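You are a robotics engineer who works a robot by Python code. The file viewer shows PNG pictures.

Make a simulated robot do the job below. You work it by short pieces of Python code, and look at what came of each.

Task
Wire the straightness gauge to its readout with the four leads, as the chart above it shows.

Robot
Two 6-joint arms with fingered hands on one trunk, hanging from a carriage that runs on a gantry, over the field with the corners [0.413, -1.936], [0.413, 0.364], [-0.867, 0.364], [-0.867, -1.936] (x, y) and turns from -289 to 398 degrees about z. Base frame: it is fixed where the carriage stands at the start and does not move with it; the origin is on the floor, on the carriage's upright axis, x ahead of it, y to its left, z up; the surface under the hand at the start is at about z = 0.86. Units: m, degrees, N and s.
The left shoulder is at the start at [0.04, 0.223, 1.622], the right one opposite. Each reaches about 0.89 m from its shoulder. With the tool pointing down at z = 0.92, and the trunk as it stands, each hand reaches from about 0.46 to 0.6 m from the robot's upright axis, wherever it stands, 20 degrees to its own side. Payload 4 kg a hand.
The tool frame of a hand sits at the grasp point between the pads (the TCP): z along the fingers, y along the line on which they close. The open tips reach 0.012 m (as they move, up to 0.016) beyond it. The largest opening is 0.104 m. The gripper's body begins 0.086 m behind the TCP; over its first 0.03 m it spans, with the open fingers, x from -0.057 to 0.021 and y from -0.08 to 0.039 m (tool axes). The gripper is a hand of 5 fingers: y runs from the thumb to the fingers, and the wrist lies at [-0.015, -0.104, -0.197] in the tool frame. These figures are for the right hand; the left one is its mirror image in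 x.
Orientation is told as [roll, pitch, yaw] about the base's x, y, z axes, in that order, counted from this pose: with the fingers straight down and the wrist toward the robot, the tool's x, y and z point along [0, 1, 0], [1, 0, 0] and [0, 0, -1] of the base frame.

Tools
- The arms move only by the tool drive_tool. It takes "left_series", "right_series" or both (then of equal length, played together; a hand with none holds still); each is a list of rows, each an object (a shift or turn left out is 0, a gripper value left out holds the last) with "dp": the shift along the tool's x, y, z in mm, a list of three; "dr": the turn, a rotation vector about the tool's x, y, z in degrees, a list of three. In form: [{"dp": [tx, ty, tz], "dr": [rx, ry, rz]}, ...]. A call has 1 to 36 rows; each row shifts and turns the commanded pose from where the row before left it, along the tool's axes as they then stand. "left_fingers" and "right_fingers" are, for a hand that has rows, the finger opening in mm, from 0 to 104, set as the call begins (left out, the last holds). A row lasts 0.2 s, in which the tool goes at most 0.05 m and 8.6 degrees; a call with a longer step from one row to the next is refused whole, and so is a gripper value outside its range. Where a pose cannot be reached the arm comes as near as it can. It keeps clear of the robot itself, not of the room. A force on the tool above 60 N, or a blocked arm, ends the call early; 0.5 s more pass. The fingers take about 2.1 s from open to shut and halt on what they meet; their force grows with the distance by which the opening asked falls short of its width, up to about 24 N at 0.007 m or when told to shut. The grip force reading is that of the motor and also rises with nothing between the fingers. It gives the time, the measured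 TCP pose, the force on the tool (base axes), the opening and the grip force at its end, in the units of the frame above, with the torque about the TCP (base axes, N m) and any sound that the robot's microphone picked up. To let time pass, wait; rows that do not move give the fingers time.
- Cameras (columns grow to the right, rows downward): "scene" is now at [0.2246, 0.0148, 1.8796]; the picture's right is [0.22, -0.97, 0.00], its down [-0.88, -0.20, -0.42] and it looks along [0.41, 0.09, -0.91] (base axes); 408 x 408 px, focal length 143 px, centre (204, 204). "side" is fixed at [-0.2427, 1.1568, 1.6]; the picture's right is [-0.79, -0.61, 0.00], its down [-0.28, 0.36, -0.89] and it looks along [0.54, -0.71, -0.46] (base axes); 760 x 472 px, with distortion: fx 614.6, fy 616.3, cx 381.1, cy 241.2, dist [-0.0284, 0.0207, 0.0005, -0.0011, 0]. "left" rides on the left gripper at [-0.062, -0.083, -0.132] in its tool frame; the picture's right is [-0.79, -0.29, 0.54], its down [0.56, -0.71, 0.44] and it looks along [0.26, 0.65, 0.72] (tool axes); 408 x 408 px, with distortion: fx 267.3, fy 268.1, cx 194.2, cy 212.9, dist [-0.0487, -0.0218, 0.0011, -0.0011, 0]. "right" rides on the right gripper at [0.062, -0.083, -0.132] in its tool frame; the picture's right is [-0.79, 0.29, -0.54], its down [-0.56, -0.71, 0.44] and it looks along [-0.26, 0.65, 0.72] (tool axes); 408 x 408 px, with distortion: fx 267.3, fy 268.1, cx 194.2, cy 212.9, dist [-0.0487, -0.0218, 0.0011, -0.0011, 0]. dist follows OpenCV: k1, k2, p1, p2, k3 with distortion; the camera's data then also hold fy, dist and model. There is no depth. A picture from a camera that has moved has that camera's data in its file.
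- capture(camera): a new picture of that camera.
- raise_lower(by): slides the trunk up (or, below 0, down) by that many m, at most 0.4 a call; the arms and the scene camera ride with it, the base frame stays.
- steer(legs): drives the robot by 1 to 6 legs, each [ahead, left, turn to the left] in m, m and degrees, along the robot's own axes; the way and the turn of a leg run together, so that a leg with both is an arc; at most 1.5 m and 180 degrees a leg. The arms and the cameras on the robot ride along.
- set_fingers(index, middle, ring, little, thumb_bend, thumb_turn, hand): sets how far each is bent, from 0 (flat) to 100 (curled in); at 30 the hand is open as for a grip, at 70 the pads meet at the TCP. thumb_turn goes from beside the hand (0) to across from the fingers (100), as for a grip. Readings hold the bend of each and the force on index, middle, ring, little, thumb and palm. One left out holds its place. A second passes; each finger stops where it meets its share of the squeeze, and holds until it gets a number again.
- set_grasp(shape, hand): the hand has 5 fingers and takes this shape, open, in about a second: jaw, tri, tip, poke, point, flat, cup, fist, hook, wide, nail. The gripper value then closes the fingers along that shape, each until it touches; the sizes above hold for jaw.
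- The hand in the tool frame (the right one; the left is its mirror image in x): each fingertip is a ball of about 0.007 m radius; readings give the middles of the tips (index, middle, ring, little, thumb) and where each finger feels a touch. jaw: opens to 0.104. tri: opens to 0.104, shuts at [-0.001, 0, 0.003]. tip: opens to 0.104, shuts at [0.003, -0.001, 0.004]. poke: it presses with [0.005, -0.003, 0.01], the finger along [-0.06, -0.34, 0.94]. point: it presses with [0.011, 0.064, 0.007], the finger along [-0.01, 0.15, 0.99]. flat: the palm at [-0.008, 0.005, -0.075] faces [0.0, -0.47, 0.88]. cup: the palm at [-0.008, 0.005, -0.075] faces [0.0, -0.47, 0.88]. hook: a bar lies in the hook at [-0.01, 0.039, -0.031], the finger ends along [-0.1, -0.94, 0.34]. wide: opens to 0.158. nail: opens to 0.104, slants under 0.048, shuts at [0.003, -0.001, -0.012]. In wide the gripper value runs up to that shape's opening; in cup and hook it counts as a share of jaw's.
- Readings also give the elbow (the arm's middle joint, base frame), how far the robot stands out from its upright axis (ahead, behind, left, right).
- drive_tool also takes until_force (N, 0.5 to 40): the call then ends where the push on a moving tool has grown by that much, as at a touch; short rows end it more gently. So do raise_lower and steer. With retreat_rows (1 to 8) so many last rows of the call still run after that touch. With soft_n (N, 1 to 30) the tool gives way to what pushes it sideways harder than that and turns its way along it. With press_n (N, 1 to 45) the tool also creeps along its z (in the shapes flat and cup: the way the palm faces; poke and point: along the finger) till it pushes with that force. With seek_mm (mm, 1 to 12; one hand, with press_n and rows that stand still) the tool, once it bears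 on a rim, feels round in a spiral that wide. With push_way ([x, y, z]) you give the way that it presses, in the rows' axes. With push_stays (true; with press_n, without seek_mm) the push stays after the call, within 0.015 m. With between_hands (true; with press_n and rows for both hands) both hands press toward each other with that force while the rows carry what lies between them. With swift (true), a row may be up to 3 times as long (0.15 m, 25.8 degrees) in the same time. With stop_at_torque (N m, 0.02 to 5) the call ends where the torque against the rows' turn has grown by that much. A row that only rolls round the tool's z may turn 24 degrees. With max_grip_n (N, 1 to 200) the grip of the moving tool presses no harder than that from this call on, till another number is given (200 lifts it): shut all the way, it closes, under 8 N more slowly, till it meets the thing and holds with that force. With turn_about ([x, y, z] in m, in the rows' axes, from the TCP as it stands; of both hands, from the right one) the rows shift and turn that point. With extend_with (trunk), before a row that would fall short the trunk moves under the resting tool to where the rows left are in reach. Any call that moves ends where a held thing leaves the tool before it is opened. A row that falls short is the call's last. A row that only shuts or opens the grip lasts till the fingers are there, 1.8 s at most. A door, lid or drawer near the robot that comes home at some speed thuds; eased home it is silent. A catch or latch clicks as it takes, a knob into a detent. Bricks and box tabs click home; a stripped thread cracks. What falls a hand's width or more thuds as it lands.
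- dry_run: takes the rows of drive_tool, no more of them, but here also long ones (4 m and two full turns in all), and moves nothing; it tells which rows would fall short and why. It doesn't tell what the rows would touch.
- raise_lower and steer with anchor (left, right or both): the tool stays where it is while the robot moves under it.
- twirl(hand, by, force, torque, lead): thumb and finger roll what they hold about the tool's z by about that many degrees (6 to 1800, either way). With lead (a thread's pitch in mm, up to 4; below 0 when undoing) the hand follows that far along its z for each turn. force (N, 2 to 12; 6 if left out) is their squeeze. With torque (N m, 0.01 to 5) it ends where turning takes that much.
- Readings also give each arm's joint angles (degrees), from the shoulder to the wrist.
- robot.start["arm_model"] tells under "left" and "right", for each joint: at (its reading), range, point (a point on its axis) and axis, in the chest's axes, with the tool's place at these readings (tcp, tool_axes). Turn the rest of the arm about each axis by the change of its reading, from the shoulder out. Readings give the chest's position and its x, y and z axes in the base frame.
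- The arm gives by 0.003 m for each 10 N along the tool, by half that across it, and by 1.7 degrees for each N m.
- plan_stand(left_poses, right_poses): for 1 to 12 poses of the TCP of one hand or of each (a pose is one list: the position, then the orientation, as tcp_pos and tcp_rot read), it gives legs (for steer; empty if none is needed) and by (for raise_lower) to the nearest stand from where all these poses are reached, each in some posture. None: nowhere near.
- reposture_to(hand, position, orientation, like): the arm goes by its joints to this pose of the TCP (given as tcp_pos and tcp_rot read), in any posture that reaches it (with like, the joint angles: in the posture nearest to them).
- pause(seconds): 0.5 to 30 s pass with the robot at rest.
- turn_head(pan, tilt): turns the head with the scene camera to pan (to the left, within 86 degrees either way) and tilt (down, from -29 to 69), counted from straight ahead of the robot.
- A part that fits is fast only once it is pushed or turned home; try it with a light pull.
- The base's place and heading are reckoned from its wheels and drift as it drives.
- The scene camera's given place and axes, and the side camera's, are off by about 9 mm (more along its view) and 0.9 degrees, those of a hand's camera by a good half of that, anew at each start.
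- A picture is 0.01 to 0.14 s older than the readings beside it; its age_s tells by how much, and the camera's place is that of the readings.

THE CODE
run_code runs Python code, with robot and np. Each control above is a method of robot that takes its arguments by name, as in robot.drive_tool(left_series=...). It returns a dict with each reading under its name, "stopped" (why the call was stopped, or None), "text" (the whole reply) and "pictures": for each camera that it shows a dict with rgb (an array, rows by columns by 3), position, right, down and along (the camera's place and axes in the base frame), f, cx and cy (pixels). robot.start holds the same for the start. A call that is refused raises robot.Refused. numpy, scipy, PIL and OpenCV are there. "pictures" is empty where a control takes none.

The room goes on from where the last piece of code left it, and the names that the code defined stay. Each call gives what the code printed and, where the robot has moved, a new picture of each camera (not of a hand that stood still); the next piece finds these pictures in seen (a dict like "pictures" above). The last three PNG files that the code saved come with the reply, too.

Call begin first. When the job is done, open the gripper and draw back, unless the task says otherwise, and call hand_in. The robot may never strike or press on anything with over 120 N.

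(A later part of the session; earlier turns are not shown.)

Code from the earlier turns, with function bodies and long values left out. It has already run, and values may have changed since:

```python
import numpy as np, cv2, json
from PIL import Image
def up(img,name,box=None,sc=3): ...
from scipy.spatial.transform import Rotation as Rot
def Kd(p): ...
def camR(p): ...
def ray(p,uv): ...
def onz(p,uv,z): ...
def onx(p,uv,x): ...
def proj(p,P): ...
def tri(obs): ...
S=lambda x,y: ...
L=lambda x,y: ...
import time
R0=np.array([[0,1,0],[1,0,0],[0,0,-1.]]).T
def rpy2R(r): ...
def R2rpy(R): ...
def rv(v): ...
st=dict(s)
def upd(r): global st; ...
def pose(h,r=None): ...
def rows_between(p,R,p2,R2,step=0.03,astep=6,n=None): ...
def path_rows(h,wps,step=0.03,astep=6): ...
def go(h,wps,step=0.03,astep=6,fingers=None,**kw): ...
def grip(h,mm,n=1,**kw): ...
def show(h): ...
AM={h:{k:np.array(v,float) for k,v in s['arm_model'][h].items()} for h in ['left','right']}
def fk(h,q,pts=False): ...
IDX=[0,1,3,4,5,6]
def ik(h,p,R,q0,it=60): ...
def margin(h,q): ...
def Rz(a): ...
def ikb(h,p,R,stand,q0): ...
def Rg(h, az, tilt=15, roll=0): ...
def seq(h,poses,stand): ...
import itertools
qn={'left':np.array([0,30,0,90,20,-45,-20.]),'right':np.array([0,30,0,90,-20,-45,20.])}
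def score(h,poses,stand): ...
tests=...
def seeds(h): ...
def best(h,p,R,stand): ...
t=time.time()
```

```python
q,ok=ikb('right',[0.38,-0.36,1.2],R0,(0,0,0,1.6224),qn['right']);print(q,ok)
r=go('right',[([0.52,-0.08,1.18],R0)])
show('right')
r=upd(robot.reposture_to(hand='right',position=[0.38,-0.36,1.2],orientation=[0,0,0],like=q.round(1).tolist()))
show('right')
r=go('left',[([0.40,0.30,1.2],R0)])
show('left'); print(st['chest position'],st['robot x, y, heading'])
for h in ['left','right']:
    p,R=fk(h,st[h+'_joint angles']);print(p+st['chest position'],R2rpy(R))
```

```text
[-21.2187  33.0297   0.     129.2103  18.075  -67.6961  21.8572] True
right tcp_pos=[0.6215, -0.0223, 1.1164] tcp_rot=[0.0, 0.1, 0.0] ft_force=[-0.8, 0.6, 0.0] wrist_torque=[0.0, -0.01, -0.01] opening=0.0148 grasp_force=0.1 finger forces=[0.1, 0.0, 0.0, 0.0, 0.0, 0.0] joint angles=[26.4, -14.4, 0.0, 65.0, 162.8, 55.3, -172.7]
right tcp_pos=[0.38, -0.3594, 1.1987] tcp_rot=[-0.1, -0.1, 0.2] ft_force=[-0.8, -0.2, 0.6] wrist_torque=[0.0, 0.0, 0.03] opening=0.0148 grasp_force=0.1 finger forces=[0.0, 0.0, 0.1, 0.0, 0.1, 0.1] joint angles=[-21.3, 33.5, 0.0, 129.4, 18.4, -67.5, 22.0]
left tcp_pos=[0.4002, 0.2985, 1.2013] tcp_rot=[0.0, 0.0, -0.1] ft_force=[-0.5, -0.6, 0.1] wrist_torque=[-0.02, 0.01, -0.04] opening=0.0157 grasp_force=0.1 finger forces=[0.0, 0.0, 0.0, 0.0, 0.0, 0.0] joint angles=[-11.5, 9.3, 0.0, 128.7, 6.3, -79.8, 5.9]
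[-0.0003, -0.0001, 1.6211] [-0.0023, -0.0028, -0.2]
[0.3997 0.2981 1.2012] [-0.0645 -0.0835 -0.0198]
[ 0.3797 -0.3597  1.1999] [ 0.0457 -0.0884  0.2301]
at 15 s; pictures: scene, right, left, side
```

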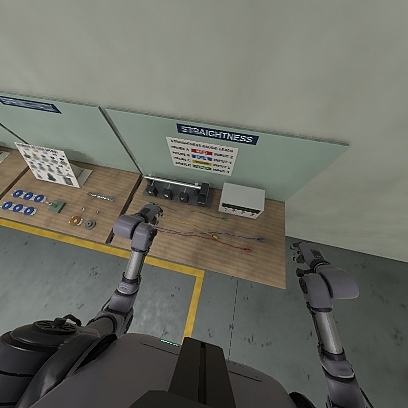

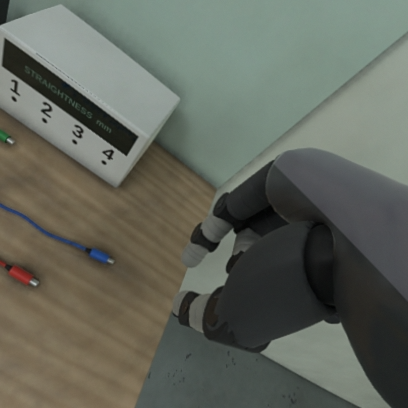

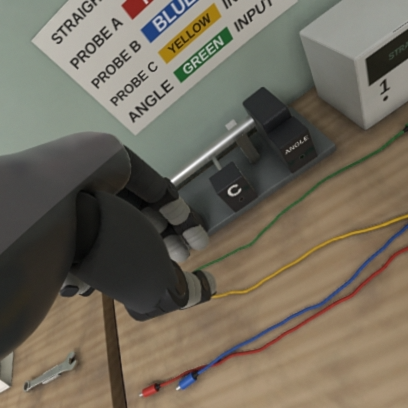

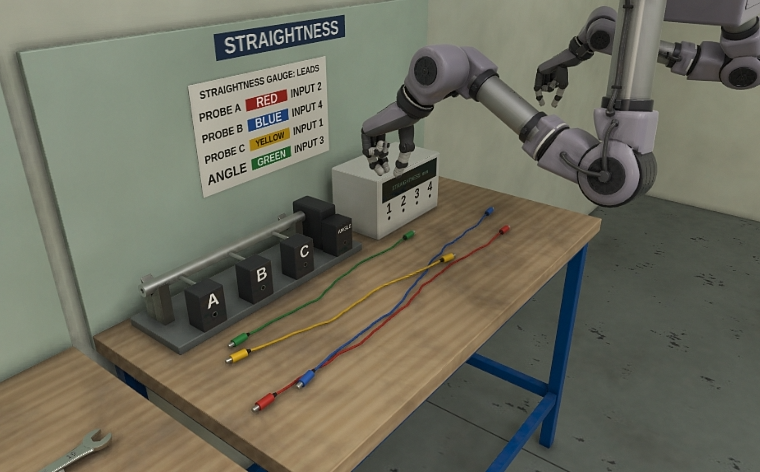

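```python
def go(h,wps,step=0.03,astep=6,fingers=None,**kw):
    rows=path_rows(h,wps,step,astep)
    pe=[w[0] for w in wps if w[0] is not None]
    for i in range(0,len(rows),36):
        a={h+'_series':rows[i:i+36]}
        if fingers is not None: a[h+'_fingers']=fingers
        r=upd(robot.drive_tool(**a,**kw))
        if r['stopped']: break
    if pe and not r['stopped'] and 'press_n' not in kw and np.linalg.norm(pose(h)[0]-pe[-1])>0.004:
        print('SHORT',pose(h)[0]-pe[-1]);print(r['text'][:400])
    for k in r:
        if 'sound' in k or 'heard' in k: print(k,r[k])
    return r
t=time.time()
h='left'
poses=[([0.597,-0.06,0.87],Rg(h,-90)),([0.445,-0.015,0.87],Rg(h,-105)),([0.408,-0.24,0.87],Rg(h,-90)),([0.5,-0.33,0.87],Rg(h,-88)),([0.53,-0.2,0.95],Rg(h,-45,15,-8)),([0.635,-0.236,0.91],Rg(h,0,15,-15)),([0.635,-0.041,0.91],Rg(h,0,15,-15)),([0.57,-0.236,0.93],Rg(h,0,15,-15))]
res=[]
for stand in itertools.product([-0.05,0.02,0.09],[-0.45,-0.35,-0.25,-0.15],[-15,-30,-45],[1.42,1.48,1.54]):
    m,qs=score(h,poses,stand);res.append((m,stand,qs))
res.sort(key=lambda a:-a[0])
print(time.time()-t)
for a in res[:8]: print(round(a[0]),a[1])
print(np.array(res[0][2]))
```

```text
3.5762197971343994
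24 (-0.05, -0.45, -15, 1.42)
21 (0.02, -0.45, -15, 1.54)
21 (0.02, -0.45, -15, 1.48)
19 (-0.05, -0.35, -30, 1.54)
19 (-0.05, -0.45, -15, 1.48)
19 (0.09, -0.45, -15, 1.54)
18 (0.02, -0.45, -15, 1.42)
17 (0.09, -0.45, -15, 1.48)
[[ 16.  35.   0.  59.  53. -44.  -7.]
 [-18.  54.   0.  82.  86. -34. -22.]
 [-19.  15.   0. 108.  14. -48.  25.]
 [  0.   1.   0.  92.   2. -53.  22.]
 [  4.  13.   0.  99.  -6. -78.  68.]
 [ 33.   4.   0.  52. -22. -79. 113.]
 [ 31.  23.   0.  48.  -4. -70. 102.]
 [ 20.   3.   0.  76. -23. -90. 110.]]
at 15 s; pictures: none, as the robot has not moved
```

```python
r=upd(robot.steer(legs=[[0,-0.45,0],[0,0,-15]]))
print(st['robot x, y, heading'])
r=upd(robot.raise_lower(by=-0.15))
show('left');show('right');print(st['chest position'],st['chest axes'],st['robot x, y, heading'])
r=upd(robot.turn_head(pan=35,tilt=55))
r=upd(robot.set_grasp(shape='tri',hand='right'))
r=grip('right',30);r=grip('left',30)
```

```text
[0.0006, -0.4504, -14.9]
left tcp_pos=[0.4632, -0.2623, 1.0534] tcp_rot=[0.0, -0.1, -14.6] ft_force=[-0.2, -0.3, 0.4] wrist_torque=[0.0, 0.01, 0.02] opening=0.0157 grasp_force=0.0 finger forces=[0.1, 0.1, 0.1, 0.1, 0.1, 0.0] joint angles=[-11.5, 9.4, 0.0, 128.6, 6.3, -79.8, 5.9]
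right tcp_pos=[0.2763, -0.8939, 1.0491] tcp_rot=[0.0, -0.1, -14.4] ft_force=[0.6, 0.7, 0.2] wrist_torque=[0.03, -0.01, 0.01] opening=0.0148 grasp_force=0.0 finger forces=[0.0, 0.1, 0.0, 0.0, 0.0, 0.1] joint angles=[-21.3, 33.2, 0.0, 129.3, 18.3, -67.5, 21.8]
[0.001, -0.4485, 1.4722] [[0.9671, -0.2542, 0.0], [0.2542, 0.9671, 0.0], [0.0, 0.0, 1.0]] [0.0006, -0.4504, -14.9]
at 26 s; pictures: scene, right, left, side
```

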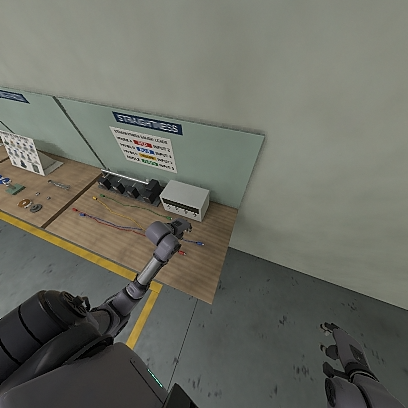

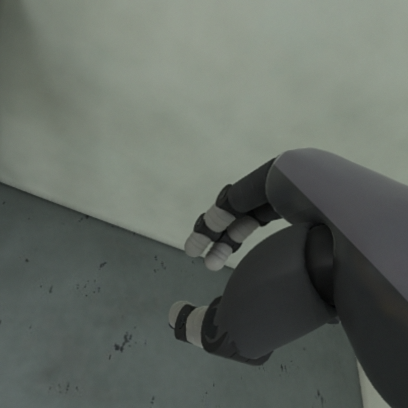

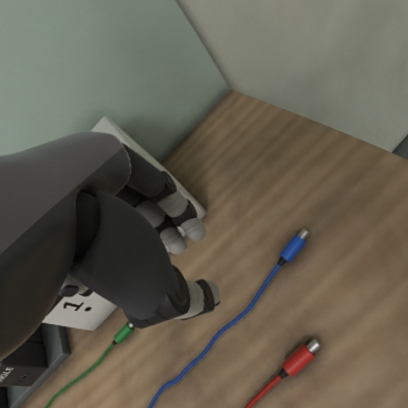

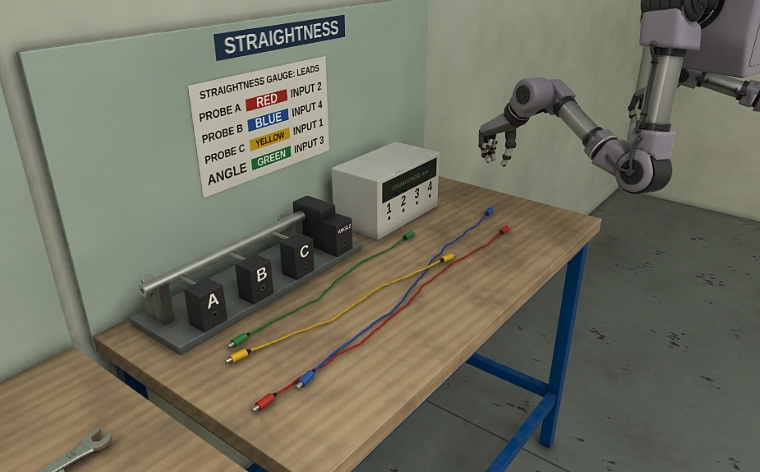

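```python
def stand_now():
    ax=np.array(st['chest axes']);c=st['chest position']
    return (c[0],c[1],np.degrees(np.arctan2(ax[0,1],ax[0,0])),c[2])
def chk(h,wps,n=6):
    p,R=pose(h);q=np.array(st[h+'_joint angles']);sd=stand_now();out=[]
    for p2,R2 in wps:
        p2=p if p2 is None else np.array(p2,float);R2=R if R2 is None else R2
        w=Rot.from_matrix(R.T@R2).as_rotvec();m=999;okk=True
        for i in range(1,n+1):
            q,ok=ikb(h,p+(p2-p)*i/n,R@Rot.from_rotvec(w*i/n).as_matrix(),sd,q);okk&=ok
            m=min(m,margin(h,q),abs(q[5]))
        out.append((okk,round(m),q.round(0).tolist()));p,R=p2,R2
    return out
def snap(h):
    r=robot.capture(camera=h)
    p=dict(r['pictures'][h])
    if h in('left','right') :
        rr=r if h+'_tcp_pos' in r else st
        p['tcp'],p['R']=pose(h,rr);p['tips']=np.array(rr[h+'_fingertips'])
    return p
def sheet(ims,name,cols=3,sc=1):
    ims=[i if isinstance(i,np.ndarray) else i['rgb'] for i in ims]
    H,W=ims[0].shape[:2];rows=(len(ims)+cols-1)//cols
    o=np.zeros((rows*H,cols*W,3),np.uint8)
    for k,i in enumerate(ims): o[k//cols*H:(k//cols+1)*H,k%cols*W:(k%cols+1)*W]=i
    up(o,name,None,sc)
h='left'
cal=[([0.50,-0.05,0.98],Rg(h,-90,15)),([0.50,0.0,1.0],Rg(h,-80,0,15)),([0.50,-0.08,0.96],Rg(h,-60,25,0)),([0.53,-0.10,0.96],Rg(h,-45,35,0)),([0.53,-0.12,0.94],Rg(h,-25,30,-10)),([0.55,-0.14,0.93],Rg(h,0,30,-15)),([0.56,-0.14,0.93],Rg(h,0,15,-15)),([0.54,-0.14,0.95],Rg(h,0,25,-40)),([0.50,-0.16,0.97],Rg(h,-30,45,-30))]
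for o in chk(h,cal): print(o)
r=robot.capture(camera='left');print(r.keys())
```

```text
(True, 17, [-30.0, 58.0, 0.0, 101.0, 44.0, -27.0, 37.0])
(True, 23, [-39.0, 56.0, 0.0, 98.0, -21.0, -27.0, 91.0])
(True, 28, [-28.0, 40.0, 0.0, 101.0, 8.0, -33.0, 80.0])
(True, 33, [-22.0, 31.0, 0.0, 97.0, -7.0, -34.0, 99.0])
(True, 38, [-13.0, 21.0, 0.0, 97.0, -9.0, -57.0, 105.0])
(True, 35, [-3.0, 12.0, 0.0, 89.0, -20.0, -70.0, 125.0])
(True, 32, [6.0, 13.0, 0.0, 84.0, -12.0, -83.0, 112.0])
(True, 32, [-8.0, 29.0, 0.0, 99.0, 22.0, -71.0, 126.0])
(True, 36, [-24.0, 30.0, 0.0, 108.0, 13.0, -46.0, 116.0])
dict_keys(['stopped', 'text', 'taken', 'pictures'])
at 26 s; pictures: none, as the robot has not moved
```

```python
CAL={'left':[],'right':[]}
for p,R in cal:
    r=go('left',[(p,R)])
    if r['stopped']: break
    upd(robot.pause(seconds=0.5))
    CAL['left'].append(snap('left'))
    print(st['left_tcp_pos'],st['left_tcp_rot'],st['left_ft_force'])
sheet(CAL['left'],'a.png',3,1.2)
```

```text
[0.4992, -0.0485, 0.9783] [-14.7, 0.1, 0.0] [0.3, 0.5, 0.4]
[0.503, -0.0017, 1.0013] [-0.3, -15.1, 10.0] [0.3, -0.4, -0.2]
SHORT [-0.0042  0.0022  0.0002]
clock: 31.9
left_tcp_pos: [0.4958, -0.0778, 0.9602]
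left_tcp_rot: [-25.0, -0.1, 29.8]
left_ft_force: [0.8, 0.2, 0.3]
left_wrist_torque: [0.01, -0.02, 0.0]
left_opening: 0.0286
left_grasp_force: 0.0
left_shape: tri
left_bend: [58.0, 58.0, 95.0, 96.0, 59.0, 100.0]
left_finger forces: [0.1, 0.0, 0.0, 0.0, 0.0, 0.0]
left_fingertips: [[-0.0067, 0.0212, 0.0034], [0.0096, 0.0218, 0.0037], [0.0257, -0.008
[0.4957, -0.0777, 0.9603] [-25.0, -0.2, 29.9] [-0.1, -0.5, -0.3]
[0.5323, -0.102, 0.9585] [-34.7, 0.2, 44.8] [-0.3, 0.1, 0.2]
[0.5289, -0.1184, 0.9404] [-30.0, 10.1, 65.3] [0.6, -0.2, 0.4]
[0.5511, -0.141, 0.9302] [-30.1, 15.1, 90.0] [-0.4, -0.5, 0.6]
[0.5598, -0.1397, 0.9307] [-15.2, 14.7, 89.7] [-0.5, -0.1, 0.4]
[0.5407, -0.1408, 0.9503] [-24.9, 40.2, 90.2] [-0.4, 0.2, 0.6]
[0.5007, -0.1601, 0.9702] [-44.8, 30.0, 59.9] [0.1, 0.5, 0.2]
at 43 s; pictures: scene, left, side, a.png
```

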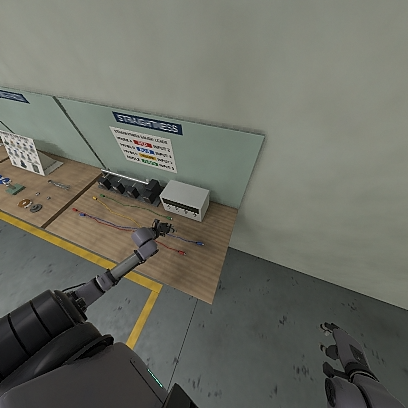

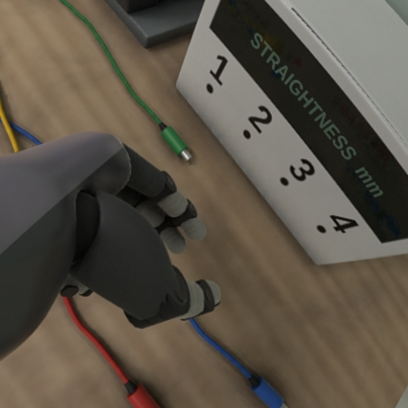

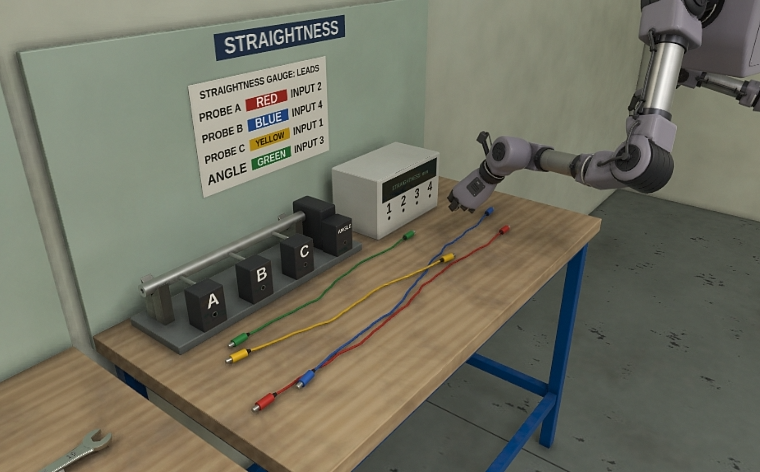

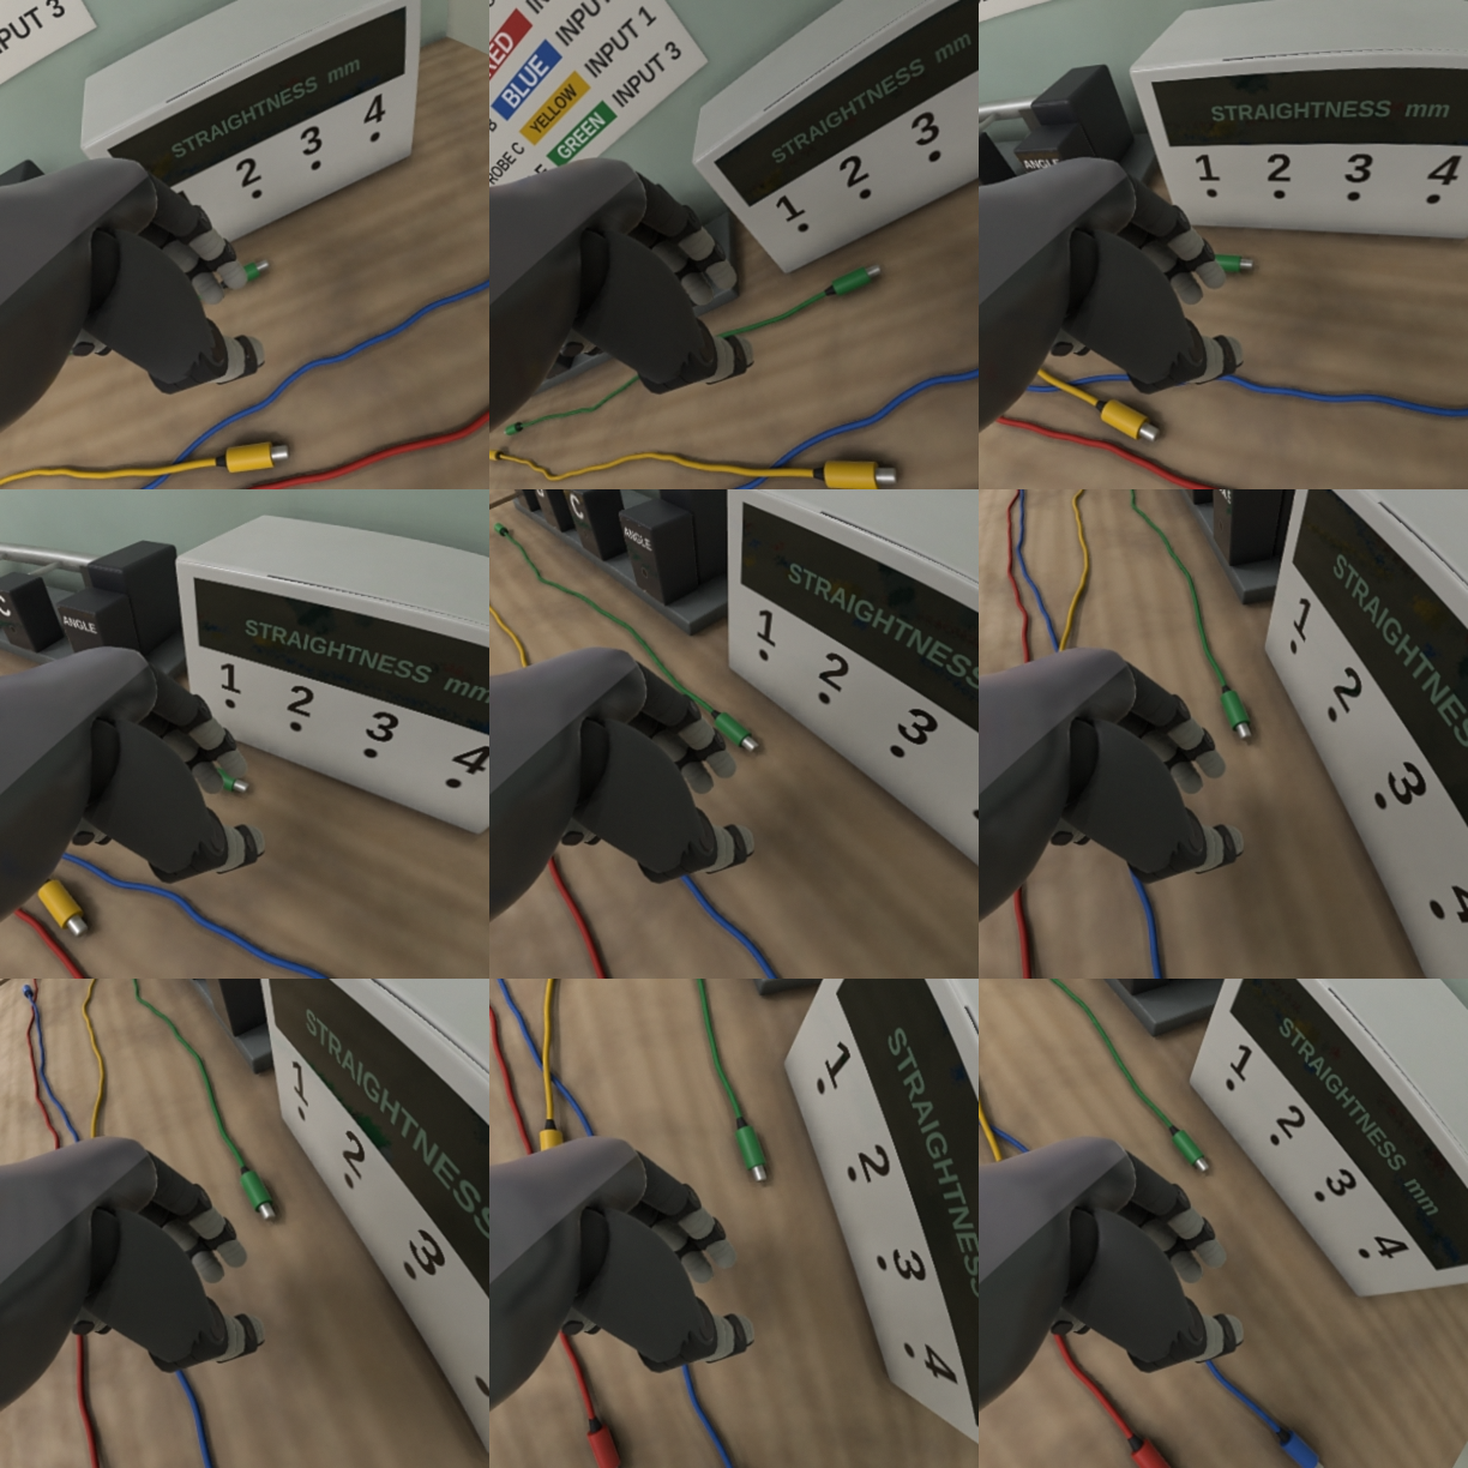

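```python
from scipy.optimize import least_squares
from scipy import ndimage as ndi
def dot(p,uv,rad=12):
    g=p['rgb'].astype(float).mean(2);u,v=int(round(uv[0])),int(round(uv[1]))
    x0,y0=max(u-rad,0),max(v-rad,0);w=g[y0:v+rad+1,x0:u+rad+1]
    bg=np.percentile(w,75);fg=w.min();m=w<(bg+fg)/2
    lab,n=ndi.label(m)
    cs=ndi.center_of_mass(m,lab,range(1,n+1))
    k=int(np.argmin([np.hypot(c[1]+x0-uv[0],c[0]+y0-uv[1]) for c in cs]))+1
    mm=ndi.binary_dilation(lab==k,iterations=1)
    wt=np.clip((bg-w)/(bg-fg),0,1)*mm
    c=ndi.center_of_mass(wt);return np.array([c[1]+x0,c[0]+y0]),wt.sum()
raw={0:{2:(256,194),3:(316,165),4:(375,137)},1:{1:(803,227),2:(865,194),3:(934,156)},2:{1:(1211,192),2:(1279,194),3:(1353,196),4:(1433,198)},
3:{1:(231,704),2:(295,726),3:(370,753),4:(453,783)},4:{1:(764,656),2:(823,698),3:(897,751)},5:{1:(1293,648),2:(1332,714),3:(1380,801),4:(1437,909)},
6:{1:(302,1112),2:(349,1181),3:(410,1270)},7:{1:(821,1086),2:(851,1173),3:(882,1262),4:(910,1350)},8:{1:(1230,1084),2:(1274,1139),3:(1320,1196),4:(1364,1253)}}
OB=[]
for i,d in raw.items():
    for k,(x,y) in d.items():
        uv=(x/1.2-(i%3)*408,y/1.2-(i//3)*408);c,a=dot(CAL['left'][i],uv);OB.append((i,k,c,a))
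def corr(p,d):
    q=dict(p);R=camR(p);R2=R@Rot.from_rotvec(d[3:6]).as_matrix()
    q['position']=np.array(p['position'])+R@d[:3];q['right'],q['down'],q['along']=R2.T
    return q
def res(x):
    d=x[:6];P=x[6:].reshape(-1,3);cs=[corr(p,d) for p in CAL['left']]
    return np.r_[np.concatenate([proj(cs[i],P[k-1])[0]-c for i,k,c,a in OB]),d[:3]/0.005*0.3,d[3:]/0.01*0.3]
x0=np.r_[np.zeros(6),np.array([[0.651,-0.041-0.065*k,0.907] for k in range(4)]).ravel()]
so=least_squares(res,x0,x_scale=0.001)
print(so.x[:3]*1000,np.degrees(so.x[3:6]));print(so.x[6:].reshape(-1,3));print(np.sqrt((res(x0)**2).mean()),np.sqrt((so.fun**2).mean()))
print(so.fun[:-6].reshape(-1,2).round(2).tolist())
print(np.sqrt(np.diag(np.linalg.inv(so.jac.T@so.jac)))*0.3*1000)
for p in CAL['left']: print(p['R'].T@(p['position']-p['tcp']),p['R'].T@p['along'])
```

```text
[-0.7776  4.8772 -7.749 ] [0.1934 0.2983 0.1609]
[[ 0.6529 -0.0349  0.9085]
 [ 0.6529 -0.1006  0.9084]
 [ 0.6529 -0.1664  0.9084]
 [ 0.6538 -0.2325  0.9077]]
7.768876133792369 0.42982484603366405
[[-0.2, -0.13], [-0.08, -0.14], [-0.21, -0.0], [-0.34, -0.27], [-0.19, -0.28], [-0.02, -0.34], [-0.17, -0.11], [-0.21, -0.01], [-0.18, 0.06], [-0.19, 0.04], [-0.15, 0.82], [0.02, 0.99], [0.19, 1.18], [0.44, 1.2], [0.03, -0.55], [0.05, -0.61], [0.05, -0.62], [-0.51, 0.19], [-0.68, -0.07], [-0.89, -0.35], [-0.16, -0.6], [0.48, 0.13], [0.63, 0.14], [0.78, 0.02], [-0.33, 0.21], [-0.41, 0.23], [-0.45, 0.17], [0.14, 0.15], [0.6, -0.39], [0.57, -0.32], [0.59, -0.29], [0.78, -0.34]]
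[0.8288 0.6346 0.5347 1.9031 2.6209 1.9509 0.4088 0.2841 0.4408 0.4173 0.1884 0.4415 0.4629 0.2484 0.4607 0.6424 0.4602 0.6383]
[-0.0615 -0.083  -0.1328] [0.2566 0.6459 0.719 ]
[-0.0595 -0.0841 -0.1322] [0.2546 0.647  0.7187]
[-0.0617 -0.0823 -0.1318] [0.258  0.6452 0.7191]
[-0.0611 -0.0818 -0.1333] [0.2578 0.6459 0.7186]
[-0.0619 -0.0835 -0.1324] [0.2582 0.6465 0.7177]
[-0.0623 -0.0828 -0.1331] [0.2586 0.6473 0.7171]
[-0.0617 -0.0816 -0.1321] [0.2595 0.6471 0.7169]
[-0.061  -0.0818 -0.1329] [0.2555 0.6481 0.7174]
[-0.0591 -0.0828 -0.1341] [0.2556 0.648  0.7175]
at 43 s; pictures: none, as the robot has not moved
```

```python
def nomcam(h):
    sg=-1 if h=='left' else 1
    P=CAL[h]
    t=np.mean([p['R'].T@(p['position']-p['tcp']) for p in P],0)
    R=Rot.from_matrix([p['R'].T@camR(p) for p in P]).mean().as_matrix()
    return t,R
NC={'left':nomcam('left')}
def viatcp(p,h):
    t,R=NC[h];q=dict(p);q['position']=p['tcp']+p['R']@t;q['right'],q['down'],q['along']=(p['R']@R).T;return q
def res2(x):
    d=x[:6];P=x[6:].reshape(-1,3);cs=[corr(viatcp(p,'left'),d) for p in CAL['left']]
    return np.r_[np.concatenate([proj(cs[i],P[k-1])[0]-c for i,k,c,a in OB]),d[:3]/0.005*0.3,d[3:]/0.01*0.3]
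so2=least_squares(res2,x0,x_scale=0.001)
print(so2.x[:3]*1000,np.degrees(so2.x[3:6]));print(so2.x[6:].reshape(-1,3));print(np.sqrt((so2.fun**2).mean()))
print(so2.fun[:-6].reshape(-1,2).round(2).tolist())
for p in CAL['left']: print((p['position']-viatcp(p,'left')['position'])*1000, Rot.from_matrix(camR(p)@camR(viatcp(p,'left')).T).as_rotvec(degrees=True))
for i in range(3):
    r=robot.pause(seconds=0.5);p=robot.capture(camera='left')['pictures']['left'];print(r['left_tcp_pos'],r['left_tcp_rot'],p['position'],p['along'],r['chest position'])
```

```text
[ 2.3546  2.917  -8.6597] [ 0.0891 -0.2419  0.3021]
[[ 0.6534 -0.0356  0.9107]
 [ 0.6536 -0.1009  0.9103]
 [ 0.6537 -0.1663  0.9098]
 [ 0.6536 -0.2317  0.9099]]
0.4168347434582484
[[-0.16, -0.32], [-0.18, -0.33], [-0.15, -0.5], [-0.63, 0.34], [-0.62, 0.42], [-0.37, 0.36], [0.99, -0.03], [0.58, 0.15], [0.32, 0.32], [0.26, 0.21], [-0.13, 0.31], [-0.29, 0.32], [-0.36, 0.39], [-0.18, 0.24], [1.11, -0.32], [1.26, -0.3], [1.48, -0.2], [0.45, -0.32], [0.3, -0.16], [0.11, 0.03], [-0.03, 0.02], [-0.27, 0.2], [-0.36, 0.21], [-0.48, -0.05], [-0.65, -0.04], [-0.44, 0.05], [-0.22, -0.15], [0.06, -0.1], [-0.51, -0.25], [-0.45, -0.17], [-0.32, -0.14], [-0.07, -0.18]]
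[-0.3214 -0.388   0.1511] [-0.0505  0.0682 -0.0041]
[-1.4865  1.3561 -0.9444] [-0.1252 -0.0179 -0.099 ]
[ 0.7363 -0.6872 -0.5403] [ 0.0393  0.1452 -0.0999]
[0.3296 0.7897 0.3946] [-0.0681  0.046   0.0296]
[ 0.46   -1.1014  0.2543] [-0.0111  0.0356  0.0769]
[0.8153 0.077  0.9114] [ 0.0436  0.1398 -0.063 ]
[ 0.7721  0.8792 -0.6718] [ 0.0235  0.1632 -0.0009]
[-0.118   0.6931 -0.4481] [ 0.0949 -0.0737  0.1303]
[-2.2094  0.8733 -0.2717] [ 0.0509 -0.0957  0.0498]
[0.5008, -0.1601, 0.9702] [-45.0, 29.9, 60.0] [ 0.4537 -0.1366  1.1302] [ 0.389   0.0249 -0.9209] [0.001, -0.4485, 1.4721]
[0.5008, -0.1601, 0.9703] [-45.0, 29.9, 60.0] [ 0.4537 -0.1366  1.1302] [ 0.389   0.0249 -0.9209] [0.001, -0.4485, 1.4721]
[0.5008, -0.1602, 0.9702] [-45.0, 29.9, 60.0] [ 0.4537 -0.1366  1.1301] [ 0.389   0.0248 -0.9209] [0.001, -0.4485, 1.4721]
at 45 s; pictures: scene, side
```

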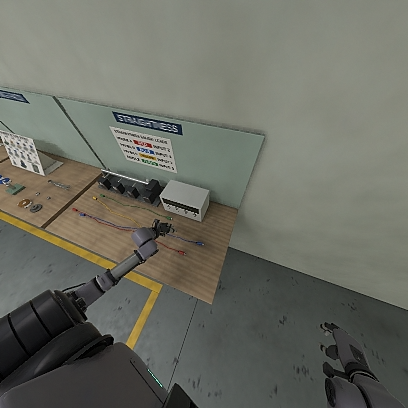

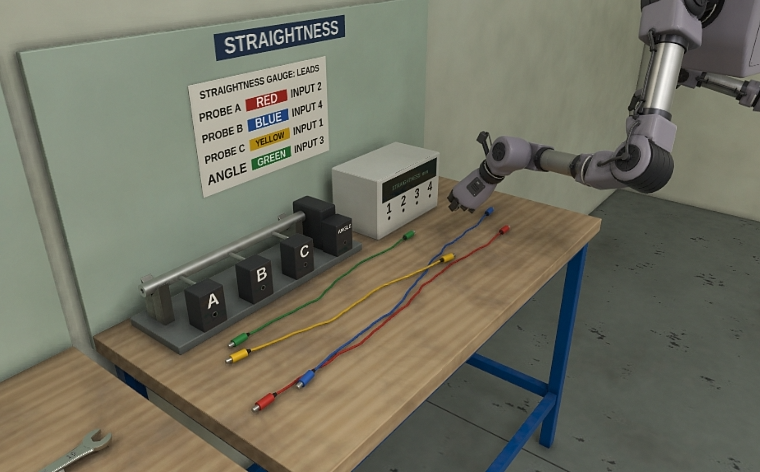

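```python
def avgcam(p,h):
    v=viatcp(p,h);q=dict(p);q['position']=(v['position']+p['position'])/2
    q['right'],q['down'],q['along']=Rot.from_matrix([camR(v),camR(p)]).mean().as_matrix().T;return q
def res3(x):
    d=x[:6];P=x[6:].reshape(-1,3);cs=[corr(avgcam(p,'left'),d) for p in CAL['left']]
    return np.r_[np.concatenate([proj(cs[i],P[k-1])[0]-c for i,k,c,a in OB]),d[:3]/0.005*0.5,d[3:]/0.01*0.5]
so3=least_squares(res3,x0,x_scale=0.001)
print(so3.x[:3]*1000,np.degrees(so3.x[3:6]));print(so3.x[6:].reshape(-1,3));print(np.sqrt((so3.fun**2).mean()))
DC={'left':so3.x[:6].copy()}
SOCK={k+1:so3.x[6:].reshape(-1,3)[k] for k in range(4)}
def cam(p,h): 
    q=corr(avgcam(p,h),DC[h])
    # tool pose consistent with this camera pose
    a=avgcam(p,h);t,R=NC[h];q['R']=camR(a)@R.T;q['tcp']=a['position']-q['R']@t
    return q
def view(p,box,sc=6,pts=None,lines=None,circ=None,grid=True):
    x0,y0,x1,y1=[int(b) for b in box]
    im=np.array(Image.fromarray(p['rgb']).crop((x0,y0,x1,y1)).resize(((x1-x0)*sc,(y1-y0)*sc),Image.BICUBIC)).copy()
    T=lambda uv:(int(round((uv[0]+0.5-x0)*sc-0.5)),int(round((uv[1]+0.5-y0)*sc-0.5)))
    if grid:
        for x in range((x0//10+1)*10,x1,10):
            cv2.line(im,(T((x,0))[0],0),(T((x,0))[0],8),(255,255,0),1)
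            if x%20==0: cv2.putText(im,str(x),(T((x,0))[0]-12,22),0,0.4,(255,255,0),1)
        for y in range((y0//10+1)*10,y1,10):
            cv2.line(im,(0,T((0,y))[1]),(8,T((0,y))[1]),(255,255,0),1)
            if y%20==0: cv2.putText(im,str(y),(10,T((0,y))[1]+4),0,0.4,(255,255,0),1)
    for P in (pts if pts is not None else []): cv2.drawMarker(im,T(proj(p,P)[0]),(255,0,255),cv2.MARKER_CROSS,9,1)
    for Ls in (lines or []):
        uv=proj(p,Ls);cv2.polylines(im,[np.array([T(u) for u in uv])],False,(0,255,255),1,cv2.LINE_AA)
    for P,rr in (circ or []):
        d=(P-p['position'])@camR(p)[:,2];cv2.circle(im,T(proj(p,P)[0]),int(rr/d*p['f']*sc),(255,0,255),1,cv2.LINE_AA)
    return im
CL=[cam(p,'left') for p in CAL['left']]
c=CL[6];tips=[c['tcp']+c['R']@t for t in c['tips']]
Image.fromarray(view(c,(130,180,280,340),6,pts=tips,circ=[(t,0.007) for t in tips])).save('a.png')
G=np.array([0.598,-0.06,0.868]);ims=[]
for i in (1,4,5,6,7,8):
    u=proj(CL[i],G)[0].round();ims.append(view(CL[i],(u[0]-40,u[1]-40,u[0]+40,u[1]+40),6));print(i,u-40)
sheet(ims,'b.png',3)
Y=np.array([0.447,-0.012,0.868]);ims=[]
for i in (0,1,2,3):
    u=proj(CL[i],Y)[0].round();ims.append(view(CL[i],(u[0]-50,u[1]-40,u[0]+50,u[1]+40),6));print(i,u-[50,40])
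sheet(ims,'c.png',2)
for i,k,c,a in OB[:12]:
    p=CL[i];v=SOCK[k]-p['position'];d=np.linalg.norm(v);ca=v@p['along']/d
    A=a/p['f']**2*d*d*ca**3/abs(v[0]/d);print(round(2*np.sqrt(A/np.pi)*1000,1),end=' ')
```

```text
[ 0.6925  3.8544 -7.995 ] [0.1381 0.0529 0.2271]
[[ 0.6531 -0.0353  0.9097]
 [ 0.6531 -0.1007  0.9094]
 [ 0.6532 -0.1663  0.9092]
 [ 0.6536 -0.232   0.9089]]
0.31862374704320195
1 [268. 193.]
4 [166. 165.]
5 [173. 150.]
6 [174. 144.]
7 [177. 109.]
8 [137. 106.]
0 [164. 342.]
1 [257. 359.]
2 [ 75. 312.]
3 [  1. 312.]
9.8 9.6 9.4 9.6 9.6 9.0 9.9 9.8 9.7 9.1 9.8 9.9
at 45 s; pictures: a.png, b.png, c.png
```

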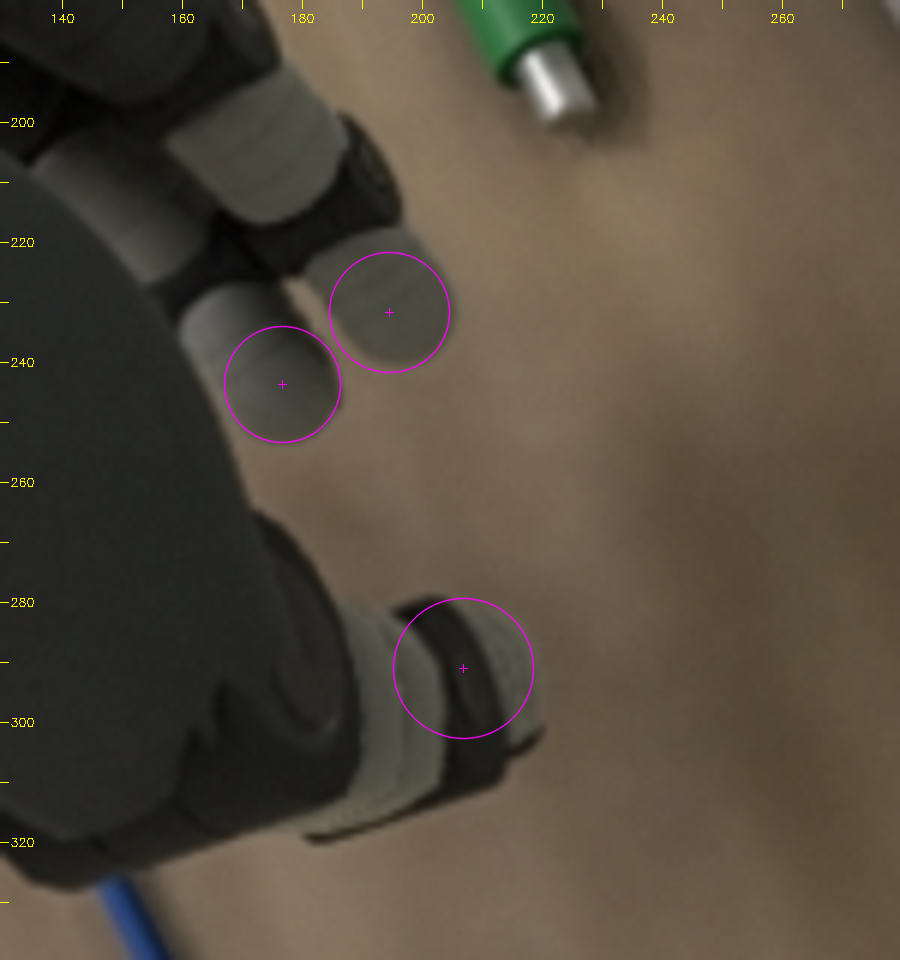

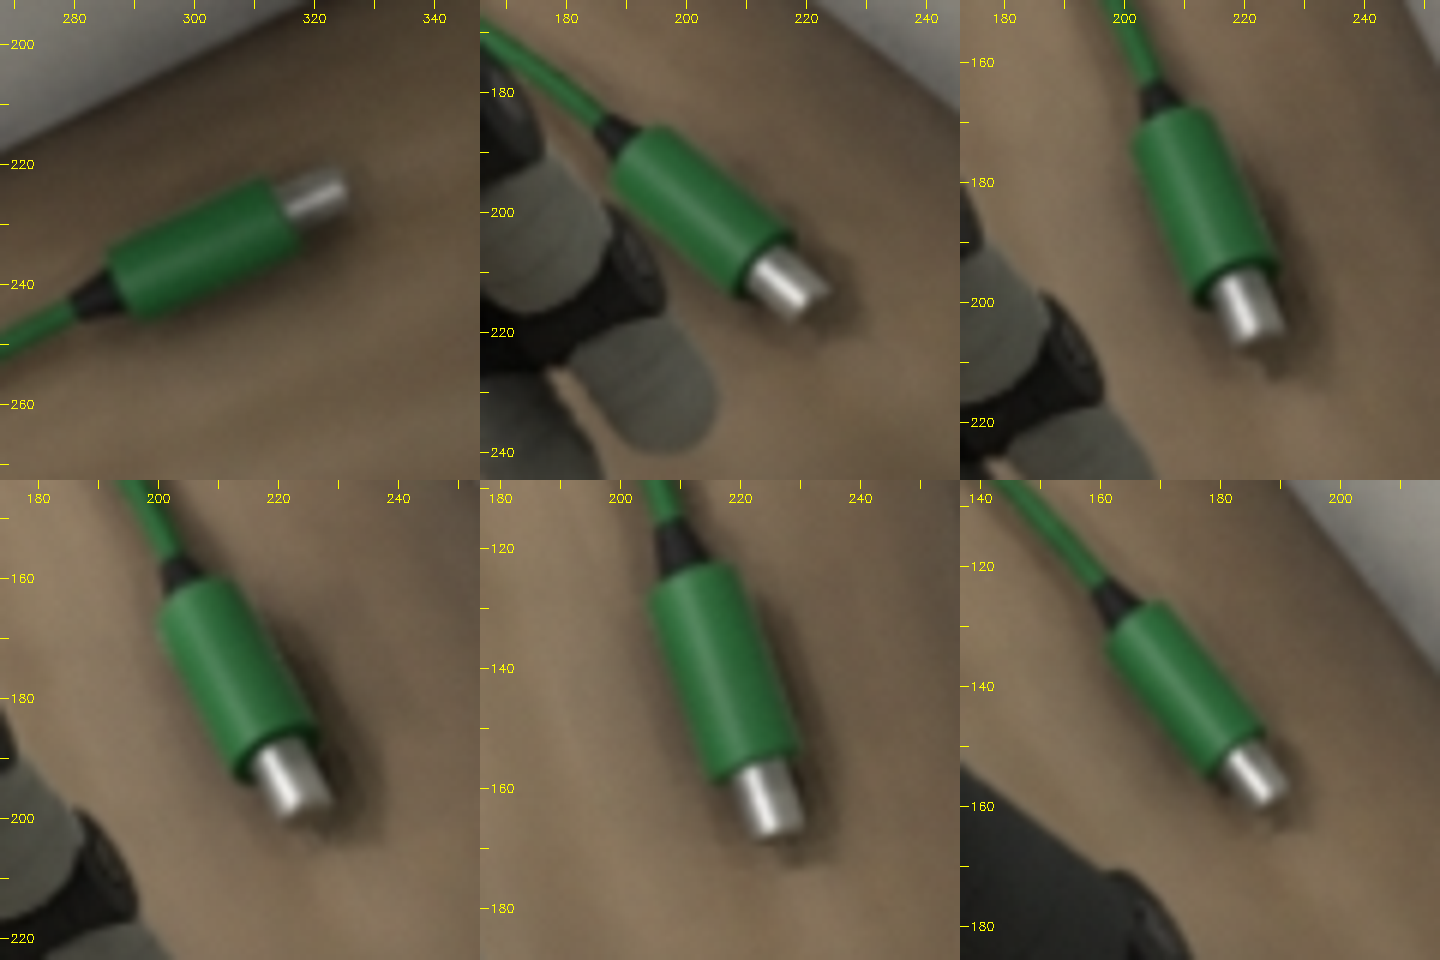

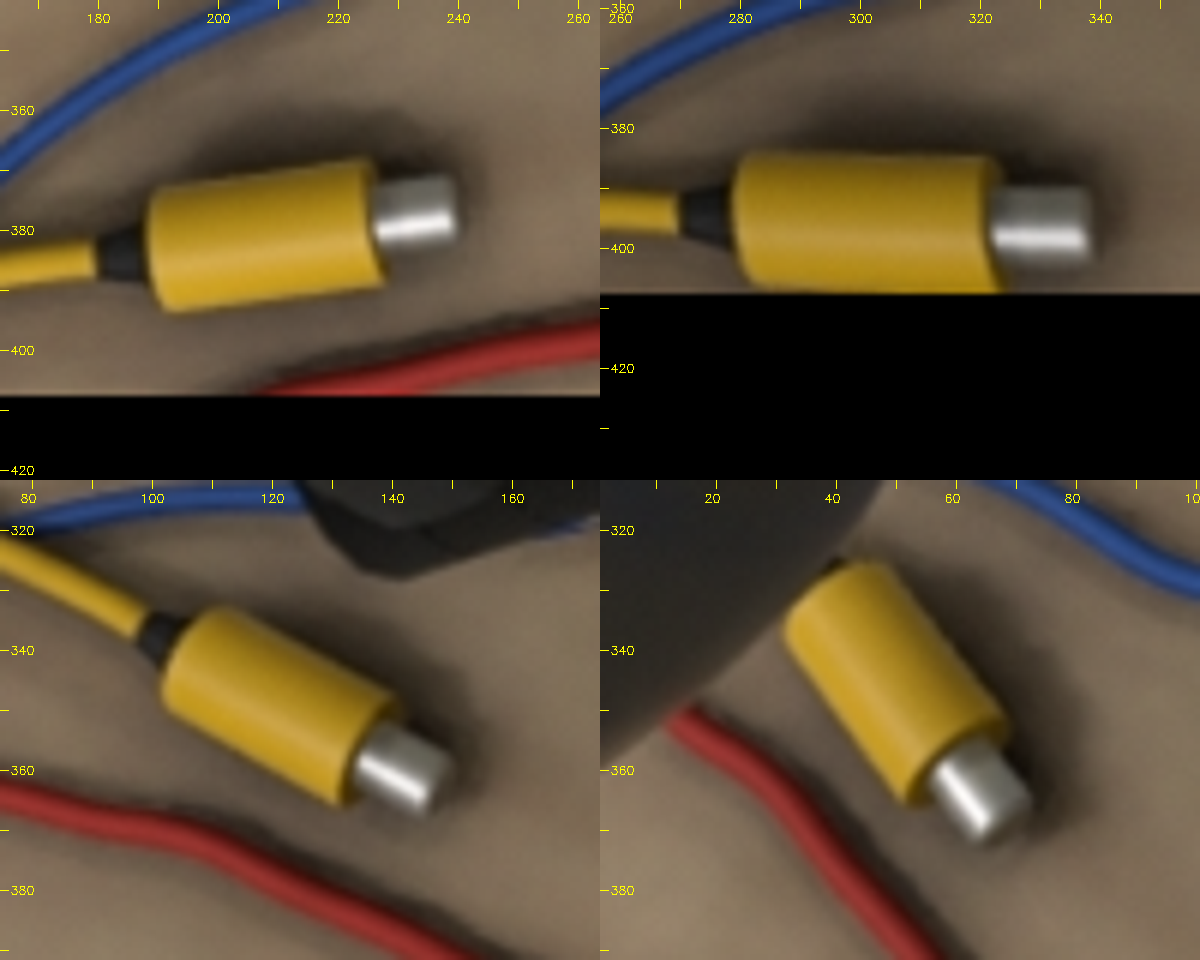

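```python
def cmask(p,col):
    I=p['rgb'].astype(float)+3;R,G,B=I[...,0],I[...,1],I[...,2]
    if col=='green': sc=((G-R)/(G+R)-0.0)/0.36
    if col=='yellow': sc=(np.minimum((G-B)/(G+B),(R-B)/(R+B))-0.18)/0.36
    if col=='red': sc=((R-G)/(R+G)-0.14)/0.34
    if col=='blue': sc=((B-R)/(B+R)+0.02)/0.40
    return np.clip(sc,0,1)
def axv(az,el): 
    az,el=np.radians([az,el]);return np.array([np.cos(el)*np.cos(az),np.cos(el)*np.sin(az),np.sin(el)])
def ring(c,a,r,n=28):
    u=np.cross(a,[0.1,0.13,1]);u/=np.linalg.norm(u);v=np.cross(a,u);t=np.linspace(0,2*np.pi,n+1)
    return c+r*(np.outer(np.cos(t),u)+np.outer(np.sin(t),v))
def hullsd(p,P,XY):
    uv=proj(p,P);hh=uv[cv2.convexHull(uv.astype(np.float32),returnPoints=False).ravel()]
    e=np.roll(hh,-1,0)-hh;n=np.c_[e[:,1],-e[:,0]];n/=np.linalg.norm(n,axis=1)[:,None]+1e-12
    if ((hh.mean(0)-hh)*n).sum(1).mean()>0: n=-n
    return (XY@n.T-(hh*n).sum(1)).max(1)
PD=dict(r=0.0075,L=0.030,pr=0.0045,pl=0.010)
def pluglines(c,a,d=None):
    d=d or PD;f=c+a*d['L']/2
    return [ring(c-a*d['L']/2,a,d['r']),ring(f,a,d['r']),ring(f+a*d['pl'],a,d['pr'])]
def model(p,c,a,d,XY):
    f=c+a*d['L']/2;b=c-a*d['L']/2
    sg=lambda sd:1/(1+np.exp(np.clip(sd/0.45,-30,30)))
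    m=sg(hullsd(p,np.r_[ring(b,a,d['r']),ring(f,a,d['r'])],XY))
    if (p['position']-f)@a>0: m=m*(1-sg(hullsd(p,np.r_[ring(f,a,d['pr']),ring(f+a*d['pl'],a,d['pr'])],XY)))
    return m
def fitplug(cams,col,c0,az0,el0=0,free_dims=False,zfix=None,elfix=False,occ=None,verbose=True):
    x=np.r_[np.array(c0)*1000,az0,el0,PD['r']*1000,PD['L']*1000]
    for it,pad in enumerate((10,4)):
        data=[]
        for j,p in enumerate(cams):
            M=cmask(p,col);c=x[:3]/1000;a=axv(x[3],x[4]);Y,X=np.mgrid[:M.shape[0],:M.shape[1]]
            uv=proj(p,c)[0];k=(abs(X-uv[0])<60)&(abs(Y-uv[1])<60)
            if occ is not None: k&=~occ[j]
            XY=np.c_[X[k],Y[k]].astype(float);v=M[k]
            kk=hullsd(p,np.r_[ring(c-a*x[6]/2000,a,x[5]/1000),ring(c+a*x[6]/2000,a,x[5]/1000)],XY)<pad
            data.append((p,XY[kk],v[kk]))
        def f(x):
            d=dict(PD,r=x[5]/1000,L=x[6]/1000)
            o=[model(p,x[:3]/1000,axv(x[3],x[4]),d,XY)-v for p,XY,v in data]
            w=0.01 if free_dims else 30
            o.append([w*(x[5]-PD['r']*1000),w*(x[6]-PD['L']*1000),0 if zfix is None else 30*(x[2]-zfix*1000),(30 if elfix else 0.01)*(x[4]-el0)])
            return np.concatenate(o)
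        so=least_squares(f,x,diff_step=None,x_scale=1.0,jac=lambda x:np.array([(f(x+e*0.05)-f(x-e*0.05))/0.1 for e in np.eye(7)]).T,max_nfev=30);x=so.x
    if verbose: print(col,x.round(2),'rms',np.sqrt((so.fun**2).mean()).round(3))
    return x[:3]/1000,axv(x[3],x[4]),x
def plugsheet(cams,c,a,name,cols=3,w=40,sc=6):
    ims=[]
    for p in cams:
        u=proj(p,c)[0].round();ims.append(view(p,(u[0]-w,u[1]-w,u[0]+w,u[1]+w),sc,lines=pluglines(c,a)))
    sheet(ims,name,cols)
cg,ag,xg=fitplug([CL[i] for i in (1,4,5,6,7,8)],'green',[0.6,-0.055,0.868],-90,free_dims=True)
cy,ay,xy=fitplug([CL[i] for i in (0,1,2,3)],'yellow',[0.45,-0.012,0.868],-105,free_dims=True)
PD['r']=(xg[5]+xy[5])/2000;PD['L']=(xg[6]+xy[6])/2000
plugsheet([CL[i] for i in (1,4,5,6,7,8)],cg,ag,'a.png')
plugsheet([CL[i] for i in (0,1,2,3)],cy,ay,'b.png',2)
```

```text
green [600.6  -52.11 866.9  -89.74   1.07   7.29  31.49] rms 0.132
yellow [ 449.87   -6.59  865.75 -102.24    0.36    8.08   32.28] rms 0.19
at 45 s; pictures: a.png, b.png
```

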